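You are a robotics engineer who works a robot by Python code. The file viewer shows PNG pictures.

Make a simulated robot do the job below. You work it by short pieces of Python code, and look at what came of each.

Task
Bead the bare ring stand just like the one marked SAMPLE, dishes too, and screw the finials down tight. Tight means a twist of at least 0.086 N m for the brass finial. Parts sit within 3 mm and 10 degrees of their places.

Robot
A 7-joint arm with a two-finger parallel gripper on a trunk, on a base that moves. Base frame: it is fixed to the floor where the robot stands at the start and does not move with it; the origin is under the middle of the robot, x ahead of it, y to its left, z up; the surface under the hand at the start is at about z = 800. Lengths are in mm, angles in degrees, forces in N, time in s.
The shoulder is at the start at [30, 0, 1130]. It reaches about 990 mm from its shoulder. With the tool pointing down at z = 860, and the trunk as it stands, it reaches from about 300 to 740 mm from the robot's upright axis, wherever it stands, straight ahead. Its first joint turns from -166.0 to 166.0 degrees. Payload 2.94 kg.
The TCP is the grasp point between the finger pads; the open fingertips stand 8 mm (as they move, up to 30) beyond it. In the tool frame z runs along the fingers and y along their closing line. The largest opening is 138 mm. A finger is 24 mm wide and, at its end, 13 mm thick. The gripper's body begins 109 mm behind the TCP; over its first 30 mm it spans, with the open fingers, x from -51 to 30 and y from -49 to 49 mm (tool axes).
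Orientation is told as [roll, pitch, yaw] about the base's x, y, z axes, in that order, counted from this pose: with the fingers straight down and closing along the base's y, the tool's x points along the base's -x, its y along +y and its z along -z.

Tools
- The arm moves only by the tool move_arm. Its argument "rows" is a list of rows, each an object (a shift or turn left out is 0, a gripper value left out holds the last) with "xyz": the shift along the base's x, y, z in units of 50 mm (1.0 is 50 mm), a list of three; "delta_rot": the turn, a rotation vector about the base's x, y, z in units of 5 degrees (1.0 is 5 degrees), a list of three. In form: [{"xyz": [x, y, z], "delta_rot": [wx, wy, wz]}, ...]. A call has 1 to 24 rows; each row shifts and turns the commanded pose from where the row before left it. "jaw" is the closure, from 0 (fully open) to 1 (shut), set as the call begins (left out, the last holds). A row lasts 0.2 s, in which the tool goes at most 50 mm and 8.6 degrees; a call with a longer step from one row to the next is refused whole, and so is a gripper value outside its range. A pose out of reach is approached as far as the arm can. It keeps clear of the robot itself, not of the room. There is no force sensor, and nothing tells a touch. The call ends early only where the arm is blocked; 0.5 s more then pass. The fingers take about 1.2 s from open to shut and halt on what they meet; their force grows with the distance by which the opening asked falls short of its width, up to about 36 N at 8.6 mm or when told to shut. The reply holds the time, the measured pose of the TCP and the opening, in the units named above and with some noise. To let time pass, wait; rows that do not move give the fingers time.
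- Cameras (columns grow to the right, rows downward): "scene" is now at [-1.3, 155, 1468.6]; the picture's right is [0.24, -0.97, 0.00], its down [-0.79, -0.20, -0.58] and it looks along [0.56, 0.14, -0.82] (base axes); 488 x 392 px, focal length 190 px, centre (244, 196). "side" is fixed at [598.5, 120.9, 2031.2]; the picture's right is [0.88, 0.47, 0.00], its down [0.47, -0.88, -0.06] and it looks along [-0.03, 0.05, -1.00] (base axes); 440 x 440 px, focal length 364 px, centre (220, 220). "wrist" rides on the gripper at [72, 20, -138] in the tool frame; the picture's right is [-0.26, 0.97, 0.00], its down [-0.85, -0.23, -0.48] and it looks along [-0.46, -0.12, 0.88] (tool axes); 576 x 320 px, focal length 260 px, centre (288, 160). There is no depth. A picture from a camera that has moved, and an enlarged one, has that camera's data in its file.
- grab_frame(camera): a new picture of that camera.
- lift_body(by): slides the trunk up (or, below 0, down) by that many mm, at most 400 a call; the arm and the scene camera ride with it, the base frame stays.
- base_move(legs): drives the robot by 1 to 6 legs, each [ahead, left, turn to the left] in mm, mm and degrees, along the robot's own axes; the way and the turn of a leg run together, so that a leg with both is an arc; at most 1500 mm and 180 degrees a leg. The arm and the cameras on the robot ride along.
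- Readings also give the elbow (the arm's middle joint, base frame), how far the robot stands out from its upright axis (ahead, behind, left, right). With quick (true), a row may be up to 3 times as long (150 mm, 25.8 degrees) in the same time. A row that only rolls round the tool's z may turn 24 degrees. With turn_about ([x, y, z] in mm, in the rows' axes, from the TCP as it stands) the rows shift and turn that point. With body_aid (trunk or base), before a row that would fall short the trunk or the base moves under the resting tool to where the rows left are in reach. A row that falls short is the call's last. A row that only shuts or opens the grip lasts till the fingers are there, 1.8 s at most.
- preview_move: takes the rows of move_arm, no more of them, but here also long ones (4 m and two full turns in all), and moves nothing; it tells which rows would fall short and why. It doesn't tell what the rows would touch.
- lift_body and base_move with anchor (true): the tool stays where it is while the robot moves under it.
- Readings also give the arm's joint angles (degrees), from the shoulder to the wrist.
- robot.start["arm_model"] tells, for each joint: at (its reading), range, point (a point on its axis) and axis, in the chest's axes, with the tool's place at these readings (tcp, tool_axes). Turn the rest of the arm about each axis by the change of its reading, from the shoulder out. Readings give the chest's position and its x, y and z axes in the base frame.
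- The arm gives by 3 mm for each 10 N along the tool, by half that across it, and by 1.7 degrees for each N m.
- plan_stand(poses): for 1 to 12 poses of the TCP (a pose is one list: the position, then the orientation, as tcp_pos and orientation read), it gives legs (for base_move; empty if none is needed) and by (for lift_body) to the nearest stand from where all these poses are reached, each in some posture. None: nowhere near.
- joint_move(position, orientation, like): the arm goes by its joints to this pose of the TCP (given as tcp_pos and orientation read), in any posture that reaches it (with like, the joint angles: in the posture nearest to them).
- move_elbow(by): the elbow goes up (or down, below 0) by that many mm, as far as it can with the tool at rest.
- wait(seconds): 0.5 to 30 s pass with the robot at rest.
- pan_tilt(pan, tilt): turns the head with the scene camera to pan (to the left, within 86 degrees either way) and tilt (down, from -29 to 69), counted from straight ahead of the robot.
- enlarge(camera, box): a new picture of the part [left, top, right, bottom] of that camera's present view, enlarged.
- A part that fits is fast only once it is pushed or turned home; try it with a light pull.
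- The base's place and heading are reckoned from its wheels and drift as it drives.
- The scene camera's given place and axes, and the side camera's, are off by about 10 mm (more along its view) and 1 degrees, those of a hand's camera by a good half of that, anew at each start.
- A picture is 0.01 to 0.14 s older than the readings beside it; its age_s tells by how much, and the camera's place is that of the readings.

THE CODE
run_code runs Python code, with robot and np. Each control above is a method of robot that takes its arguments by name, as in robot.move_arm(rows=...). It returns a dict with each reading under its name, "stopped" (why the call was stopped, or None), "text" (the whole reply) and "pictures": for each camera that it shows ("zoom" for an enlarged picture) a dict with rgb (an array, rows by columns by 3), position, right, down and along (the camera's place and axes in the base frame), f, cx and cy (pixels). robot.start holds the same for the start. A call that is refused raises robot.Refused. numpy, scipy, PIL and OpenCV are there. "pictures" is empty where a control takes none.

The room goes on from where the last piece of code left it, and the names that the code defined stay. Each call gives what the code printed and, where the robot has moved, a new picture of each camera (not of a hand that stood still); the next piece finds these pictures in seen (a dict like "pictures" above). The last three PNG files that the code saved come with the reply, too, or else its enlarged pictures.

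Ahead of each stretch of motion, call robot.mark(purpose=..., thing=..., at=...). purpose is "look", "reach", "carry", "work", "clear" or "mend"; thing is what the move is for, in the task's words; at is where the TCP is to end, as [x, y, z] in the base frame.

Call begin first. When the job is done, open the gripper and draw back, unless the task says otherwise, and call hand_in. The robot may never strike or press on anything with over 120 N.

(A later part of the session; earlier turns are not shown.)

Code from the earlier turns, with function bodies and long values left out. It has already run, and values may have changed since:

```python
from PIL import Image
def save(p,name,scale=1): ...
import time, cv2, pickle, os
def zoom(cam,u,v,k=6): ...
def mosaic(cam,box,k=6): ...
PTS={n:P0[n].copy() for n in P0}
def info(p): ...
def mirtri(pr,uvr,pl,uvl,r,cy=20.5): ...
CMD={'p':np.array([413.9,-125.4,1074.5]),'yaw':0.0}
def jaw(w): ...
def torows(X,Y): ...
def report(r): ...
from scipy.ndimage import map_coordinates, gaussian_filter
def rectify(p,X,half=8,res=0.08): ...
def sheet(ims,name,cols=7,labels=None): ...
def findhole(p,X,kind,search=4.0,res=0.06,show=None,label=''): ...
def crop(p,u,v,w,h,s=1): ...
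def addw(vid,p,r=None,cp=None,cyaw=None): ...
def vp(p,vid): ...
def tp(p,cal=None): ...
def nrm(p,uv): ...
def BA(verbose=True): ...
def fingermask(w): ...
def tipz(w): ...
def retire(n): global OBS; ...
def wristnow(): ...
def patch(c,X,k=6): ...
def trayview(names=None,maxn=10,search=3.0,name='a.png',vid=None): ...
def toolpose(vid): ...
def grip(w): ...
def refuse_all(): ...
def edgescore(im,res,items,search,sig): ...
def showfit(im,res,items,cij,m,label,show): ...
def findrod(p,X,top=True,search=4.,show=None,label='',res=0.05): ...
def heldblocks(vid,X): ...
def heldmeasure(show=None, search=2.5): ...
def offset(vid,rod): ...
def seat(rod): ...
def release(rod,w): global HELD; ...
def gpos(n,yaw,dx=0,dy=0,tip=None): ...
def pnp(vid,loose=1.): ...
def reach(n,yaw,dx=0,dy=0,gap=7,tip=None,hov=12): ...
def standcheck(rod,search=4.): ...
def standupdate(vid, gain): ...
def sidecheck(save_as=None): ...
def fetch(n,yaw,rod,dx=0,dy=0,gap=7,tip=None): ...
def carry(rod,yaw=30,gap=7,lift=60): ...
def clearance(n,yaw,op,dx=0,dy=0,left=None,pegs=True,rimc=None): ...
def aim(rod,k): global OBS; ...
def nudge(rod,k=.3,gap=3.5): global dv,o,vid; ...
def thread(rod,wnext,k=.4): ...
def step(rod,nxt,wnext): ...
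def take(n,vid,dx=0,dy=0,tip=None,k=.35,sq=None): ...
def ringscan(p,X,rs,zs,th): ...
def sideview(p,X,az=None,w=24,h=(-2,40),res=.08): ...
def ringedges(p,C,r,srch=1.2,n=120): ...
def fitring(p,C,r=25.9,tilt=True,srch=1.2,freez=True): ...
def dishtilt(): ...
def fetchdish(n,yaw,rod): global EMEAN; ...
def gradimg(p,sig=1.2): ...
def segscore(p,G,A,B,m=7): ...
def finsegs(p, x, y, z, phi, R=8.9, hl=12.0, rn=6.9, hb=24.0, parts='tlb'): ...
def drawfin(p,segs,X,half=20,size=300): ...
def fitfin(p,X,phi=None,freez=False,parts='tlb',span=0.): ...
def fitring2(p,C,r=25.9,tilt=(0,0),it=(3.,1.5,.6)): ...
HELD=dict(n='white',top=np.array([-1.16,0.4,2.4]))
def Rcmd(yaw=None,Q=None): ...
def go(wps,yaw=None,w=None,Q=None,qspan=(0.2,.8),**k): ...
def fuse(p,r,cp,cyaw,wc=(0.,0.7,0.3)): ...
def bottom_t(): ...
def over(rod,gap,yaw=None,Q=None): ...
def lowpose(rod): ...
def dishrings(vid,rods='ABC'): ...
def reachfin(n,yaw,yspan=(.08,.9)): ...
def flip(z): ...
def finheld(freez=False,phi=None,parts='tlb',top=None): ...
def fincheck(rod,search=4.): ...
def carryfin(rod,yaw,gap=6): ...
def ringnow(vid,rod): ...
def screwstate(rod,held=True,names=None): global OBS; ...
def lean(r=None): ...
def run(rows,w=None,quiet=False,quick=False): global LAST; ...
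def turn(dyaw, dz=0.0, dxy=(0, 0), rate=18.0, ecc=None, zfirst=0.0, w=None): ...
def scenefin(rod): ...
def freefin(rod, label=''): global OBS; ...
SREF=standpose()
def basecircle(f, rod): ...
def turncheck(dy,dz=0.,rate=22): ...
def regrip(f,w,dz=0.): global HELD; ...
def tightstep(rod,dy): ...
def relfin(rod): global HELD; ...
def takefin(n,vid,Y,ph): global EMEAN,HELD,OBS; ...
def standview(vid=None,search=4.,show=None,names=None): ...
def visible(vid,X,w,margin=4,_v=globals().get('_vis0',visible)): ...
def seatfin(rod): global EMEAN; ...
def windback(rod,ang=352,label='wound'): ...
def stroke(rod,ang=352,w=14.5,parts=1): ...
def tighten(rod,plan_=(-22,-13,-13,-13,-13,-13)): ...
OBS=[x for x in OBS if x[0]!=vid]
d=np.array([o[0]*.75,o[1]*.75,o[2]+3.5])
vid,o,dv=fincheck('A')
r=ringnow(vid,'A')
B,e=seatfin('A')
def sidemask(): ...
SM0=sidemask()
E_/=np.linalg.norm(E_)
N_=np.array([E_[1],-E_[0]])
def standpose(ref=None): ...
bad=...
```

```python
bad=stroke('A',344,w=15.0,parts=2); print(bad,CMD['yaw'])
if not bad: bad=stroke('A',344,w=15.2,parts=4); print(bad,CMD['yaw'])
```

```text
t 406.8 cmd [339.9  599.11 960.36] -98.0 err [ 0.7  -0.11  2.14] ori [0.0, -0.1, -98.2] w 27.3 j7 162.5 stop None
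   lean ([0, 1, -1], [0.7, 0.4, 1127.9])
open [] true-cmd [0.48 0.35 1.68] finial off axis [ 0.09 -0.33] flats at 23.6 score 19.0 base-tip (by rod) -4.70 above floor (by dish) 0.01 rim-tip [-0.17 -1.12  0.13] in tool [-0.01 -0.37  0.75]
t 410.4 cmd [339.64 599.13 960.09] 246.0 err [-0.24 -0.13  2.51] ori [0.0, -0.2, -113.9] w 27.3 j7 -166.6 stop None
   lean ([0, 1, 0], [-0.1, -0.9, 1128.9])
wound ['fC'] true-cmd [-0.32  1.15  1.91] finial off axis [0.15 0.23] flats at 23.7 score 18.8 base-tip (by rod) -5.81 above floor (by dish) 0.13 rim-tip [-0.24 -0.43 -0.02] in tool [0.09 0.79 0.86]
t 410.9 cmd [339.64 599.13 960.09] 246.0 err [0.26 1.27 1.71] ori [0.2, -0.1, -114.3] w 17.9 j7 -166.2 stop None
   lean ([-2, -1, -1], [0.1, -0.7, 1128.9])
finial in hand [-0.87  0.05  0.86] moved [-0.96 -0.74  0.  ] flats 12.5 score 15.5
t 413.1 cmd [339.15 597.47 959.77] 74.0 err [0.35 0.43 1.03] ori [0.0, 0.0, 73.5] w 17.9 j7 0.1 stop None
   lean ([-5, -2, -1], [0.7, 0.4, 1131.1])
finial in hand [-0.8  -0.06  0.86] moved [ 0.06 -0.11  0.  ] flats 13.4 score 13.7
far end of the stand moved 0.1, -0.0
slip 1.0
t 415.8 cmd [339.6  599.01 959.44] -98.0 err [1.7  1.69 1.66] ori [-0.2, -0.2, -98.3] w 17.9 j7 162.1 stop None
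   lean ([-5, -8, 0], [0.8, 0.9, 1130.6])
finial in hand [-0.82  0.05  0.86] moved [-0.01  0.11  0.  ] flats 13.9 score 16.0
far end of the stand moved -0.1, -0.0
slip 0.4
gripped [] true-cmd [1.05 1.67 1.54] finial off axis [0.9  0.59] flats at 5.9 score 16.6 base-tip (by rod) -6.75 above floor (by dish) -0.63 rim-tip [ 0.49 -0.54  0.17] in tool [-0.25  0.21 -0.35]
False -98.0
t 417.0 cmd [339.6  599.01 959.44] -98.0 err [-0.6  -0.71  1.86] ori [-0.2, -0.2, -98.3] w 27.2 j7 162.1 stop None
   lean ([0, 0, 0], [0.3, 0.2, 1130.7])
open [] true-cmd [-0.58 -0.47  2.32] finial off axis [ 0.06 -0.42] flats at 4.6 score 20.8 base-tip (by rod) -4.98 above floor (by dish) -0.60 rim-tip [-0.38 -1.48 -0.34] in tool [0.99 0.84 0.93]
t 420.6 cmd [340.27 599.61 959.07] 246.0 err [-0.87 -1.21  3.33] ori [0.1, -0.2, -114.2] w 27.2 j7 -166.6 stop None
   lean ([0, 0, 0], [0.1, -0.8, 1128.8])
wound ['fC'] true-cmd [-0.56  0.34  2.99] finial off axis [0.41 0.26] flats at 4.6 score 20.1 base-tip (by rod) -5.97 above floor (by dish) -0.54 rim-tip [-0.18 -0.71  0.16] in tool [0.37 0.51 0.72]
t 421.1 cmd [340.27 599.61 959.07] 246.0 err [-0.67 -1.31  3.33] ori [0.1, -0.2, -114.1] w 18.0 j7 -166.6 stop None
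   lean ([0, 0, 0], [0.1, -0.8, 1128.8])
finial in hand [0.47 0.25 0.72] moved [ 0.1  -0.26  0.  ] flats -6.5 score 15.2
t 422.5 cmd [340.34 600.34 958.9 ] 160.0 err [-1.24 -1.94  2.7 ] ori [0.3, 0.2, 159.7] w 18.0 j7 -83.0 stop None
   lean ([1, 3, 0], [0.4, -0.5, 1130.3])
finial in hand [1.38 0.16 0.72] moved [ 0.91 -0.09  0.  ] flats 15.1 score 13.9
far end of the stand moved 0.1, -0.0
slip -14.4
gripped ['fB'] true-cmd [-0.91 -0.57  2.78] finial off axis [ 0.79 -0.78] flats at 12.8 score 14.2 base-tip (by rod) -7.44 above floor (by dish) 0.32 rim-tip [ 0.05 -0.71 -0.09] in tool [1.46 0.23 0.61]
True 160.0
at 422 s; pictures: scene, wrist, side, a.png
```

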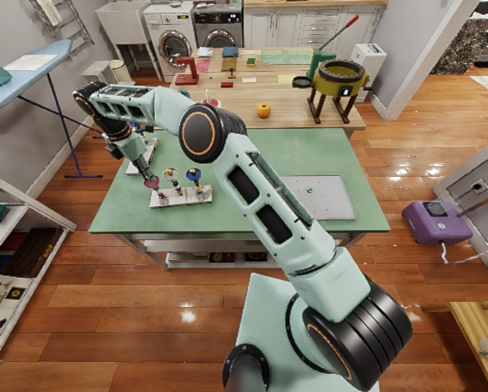

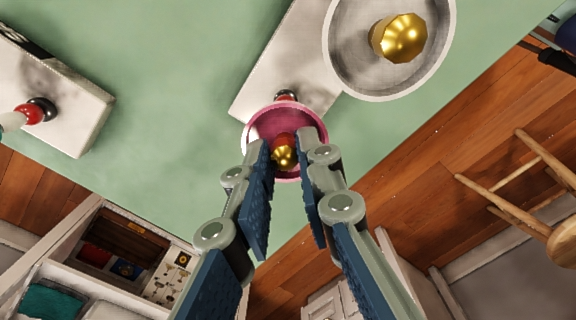

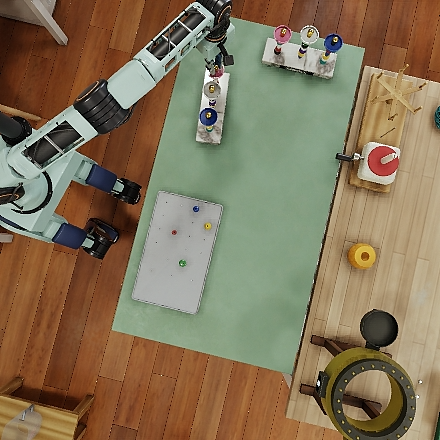

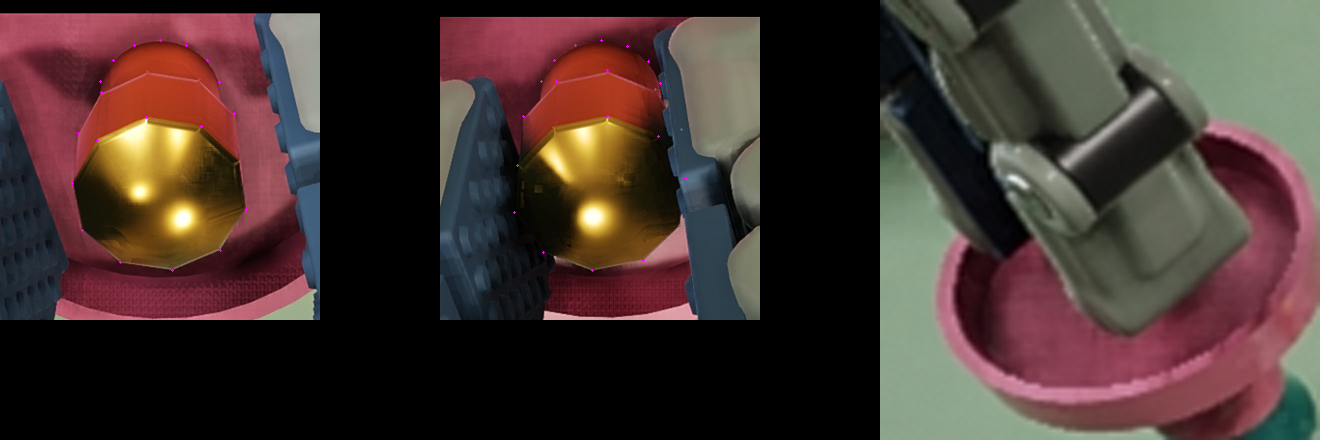

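```python
grip(9.5); new,rel,im=finheld(); HELD['top']=new; HELD['rel']=rel
tighten('A',(-18,-14,-14,-14,-14,-14))
```

```text
t 423.0 cmd [340.34 600.34 958.9 ] 160.0 err [-1.14 -2.04  2.6 ] ori [0.0, 0.0, 159.5] w 18.0 j7 -82.7 stop None
   lean ([-1, 3, -1], [0.6, -0.6, 1130.3])
finial in hand [1.37 0.2  0.72] moved [-0.01  0.04  0.  ] flats 15.6 score 13.5
far end of the stand moved 0.1, 0.0
t 424.1 cmd [340.6  600.68 958.9 ] 142.0 err [-1.2  -1.88  2.5 ] ori [0.4, 0.0, 142.1] w 18.0 j7 -65.9 stop None
   lean ([2, 3, 1], [0.3, -0.6, 1130.5])
finial in hand [1.32 0.1  0.72] moved [-0.05 -0.1   0.  ] flats 15.6 score 14.9
far end of the stand moved 0.2, -0.0
step 0 slip 0.0 finial turned 18 stand -0.00 wrist lag 0.1
t 424.9 cmd [340.85 600.89 958.9 ] 128.0 err [-2.85  0.11  2.9 ] ori [0.3, -0.3, 128.1] w 18.0 j7 -52.5 stop None
   lean ([3, 6, 1], [0.3, -0.8, 1130.5])
finial in hand [2.46 0.18 0.72] moved [1.14 0.07 0.  ] flats -12.1 score 14.9
far end of the stand moved -0.0, -0.0
step 1 slip 8.3 finial turned 24 stand -0.03 wrist lag 0.1
at 425 s; pictures: scene, wrist, side, a.png
```

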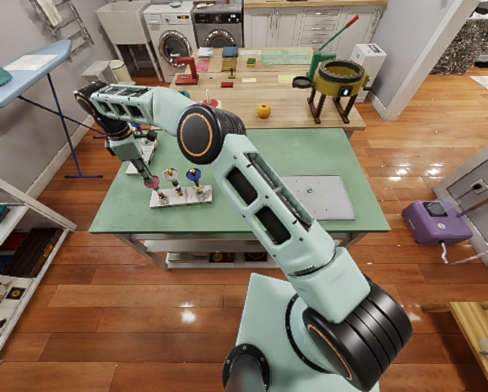

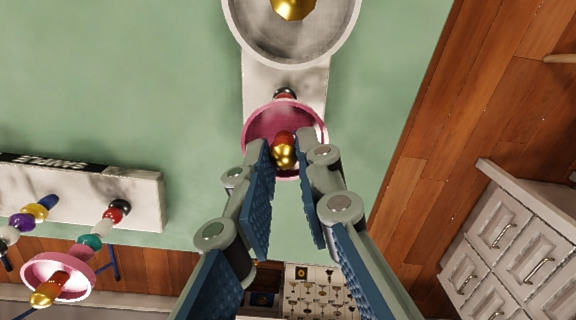

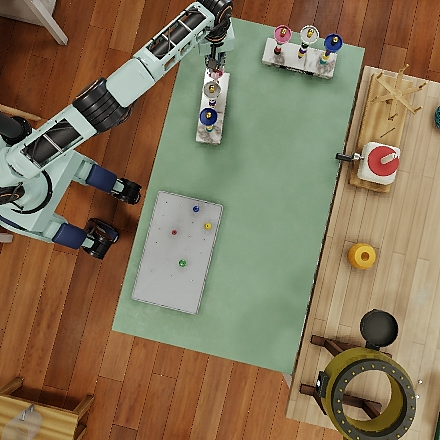

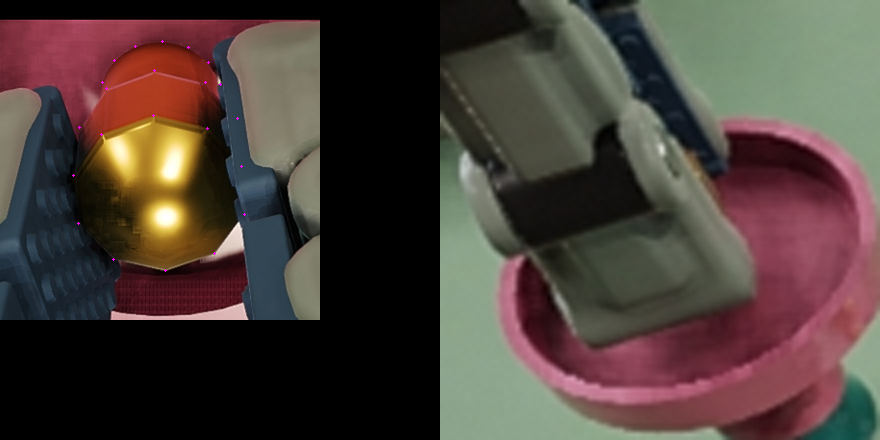

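```python
tighten('A',(-14,-14))
f=relfin('A')
```

```text
far end of the stand moved -0.0, -0.0
t 425.8 cmd [341.39 601.16 958.9 ] 114.0 err [-2.69  0.64  2.6 ] ori [0.4, 0.0, 114.2] w 18.0 j7 -39.4 stop None
   lean ([2, 2, 0], [0.3, -0.5, 1130.5])
finial in hand [3.33 0.18 0.72] moved [ 0.87 -0.    0.  ] flats -5.7 score 15.0
far end of the stand moved 0.1, -0.0
step 0 slip 6.3 finial turned 8 stand 0.01 wrist lag 0.2
t 426.3 cmd [341.39 601.16 958.9 ] 114.0 err [0.11 0.44 3.4 ] ori [0.0, 0.0, 113.6] w 26.9 j7 -38.6 stop None
   lean ([0, 0, -1], [0.6, -0.2, 1130.5])
wrist sprang back by -0.6
done [] true-cmd [0.33 0.62 3.22] finial off axis [ 0.6  -1.15] flats at 18.8 score 20.0 base-tip (by rod) -7.51 above floor (by dish) 0.85 rim-tip [ 0.41 -0.83  0.1 ] in tool [2.37 2.34 0.85]
at 426 s; pictures: scene, wrist, side, a.png
```

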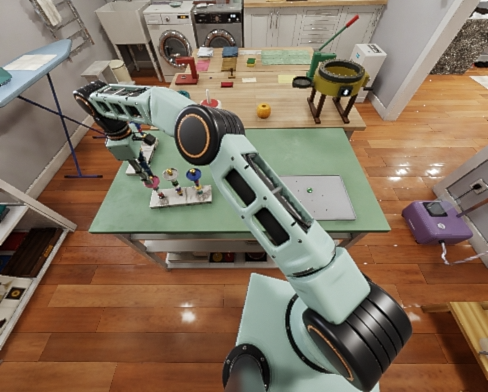

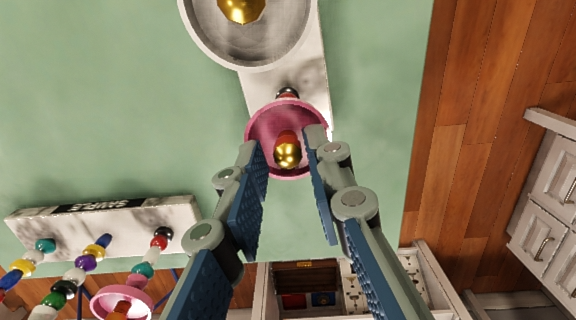

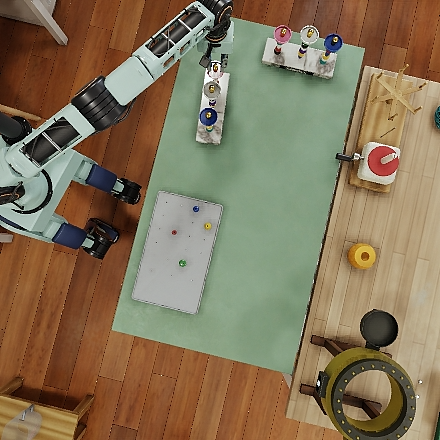

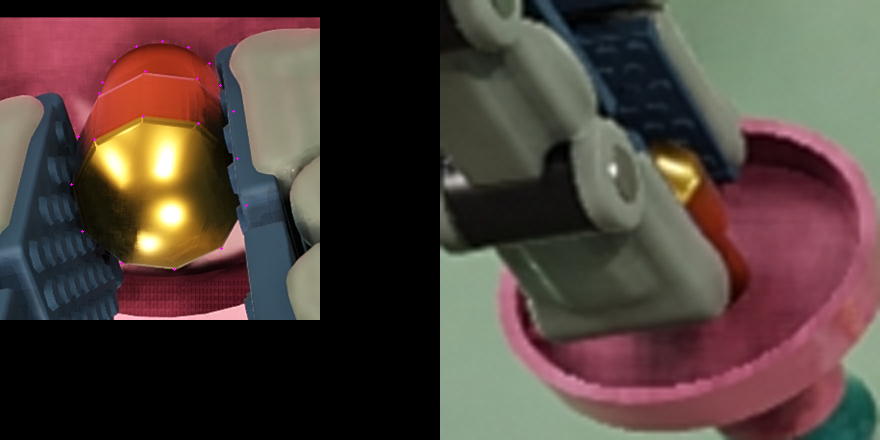

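```python
p=CMD['p'].copy(); end=[420,330,1100]
robot.mark(purpose='clear',thing='ring stand',at=end)
go([[p[0],p[1],1100],end],60,w=138,rad=50,yspan=(.3,1.))
a=mosaic('scene',[112,112,222,214],6); save(a,'a.png',2)
b=mosaic('side',[120,15,350,325],3); save(b,'b.png',1.2)
c=vp(wristnow(),'w0'); z=mosaic('wrist',[230,20,576,320],3); save(z,'c.png')
```

```text
t 429.2 cmd [ 420.  330. 1100.] 60.0 err [-2.2  0.5  2.4] ori [0.2, -0.1, 59.7] w 138.1 j7 -8.4 stop None
   lean ([1, 1, 0], [0.4, -0.3, 1129.9])
at 429 s; pictures: scene, wrist, side, a.png, b.png, c.png
```

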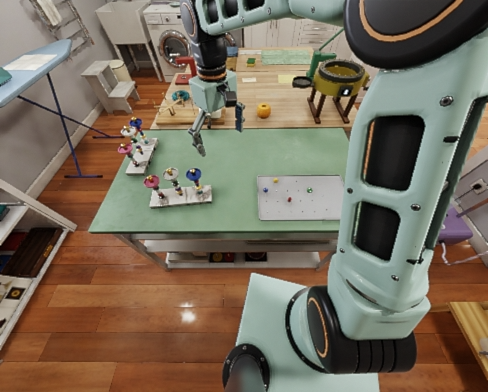

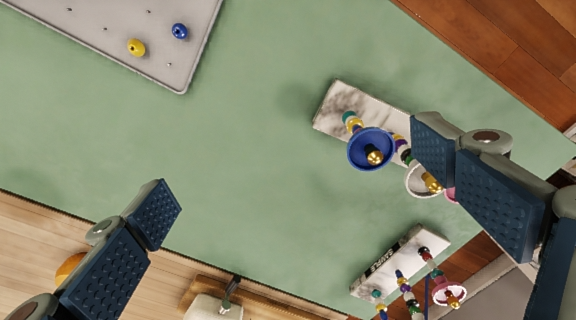

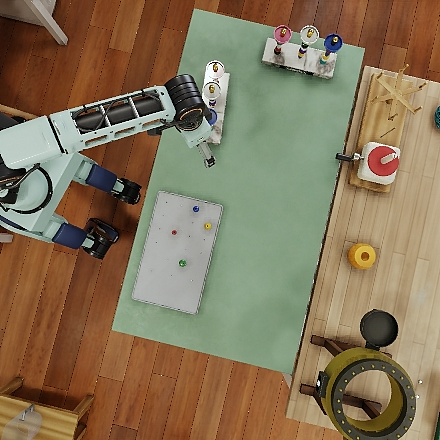

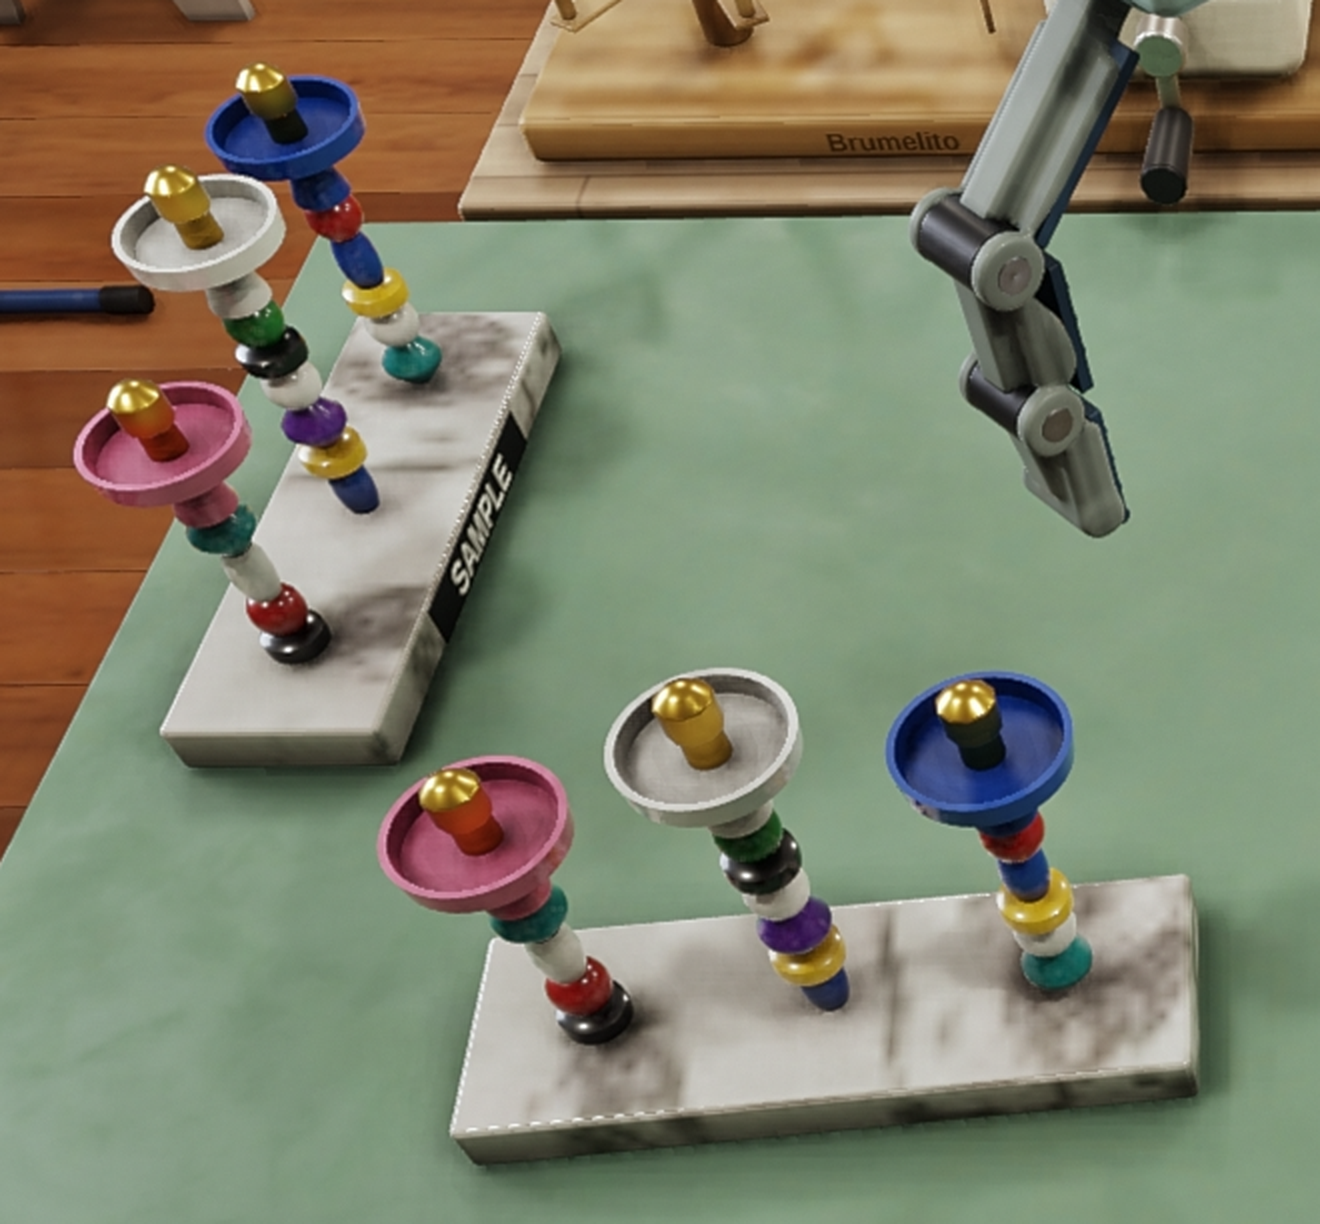

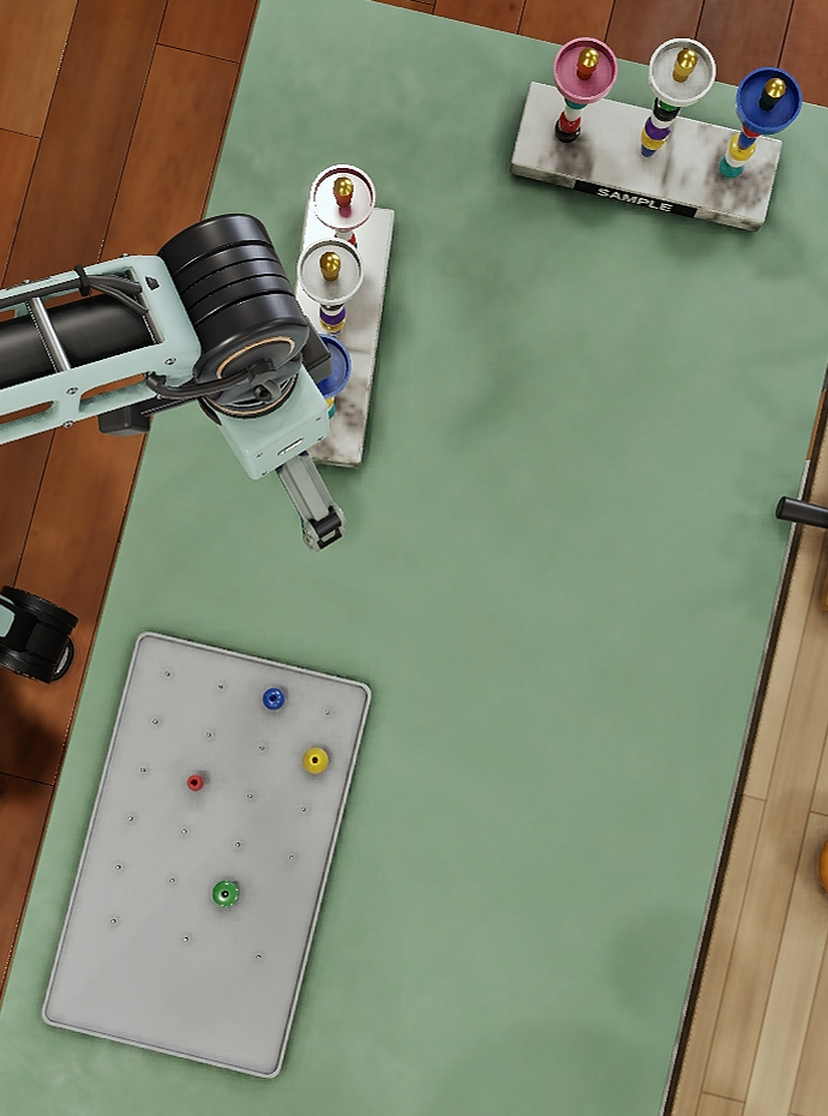

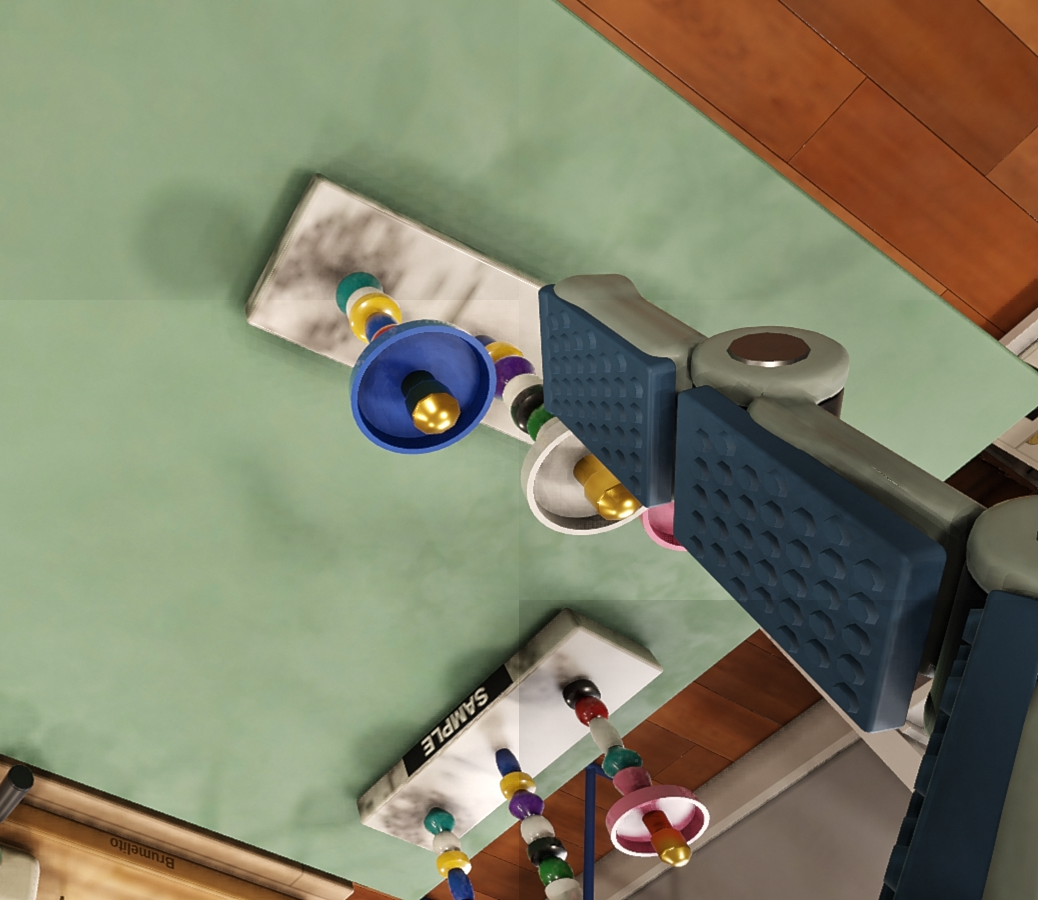

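Request:
hand_in()

```text
Handed in.
```

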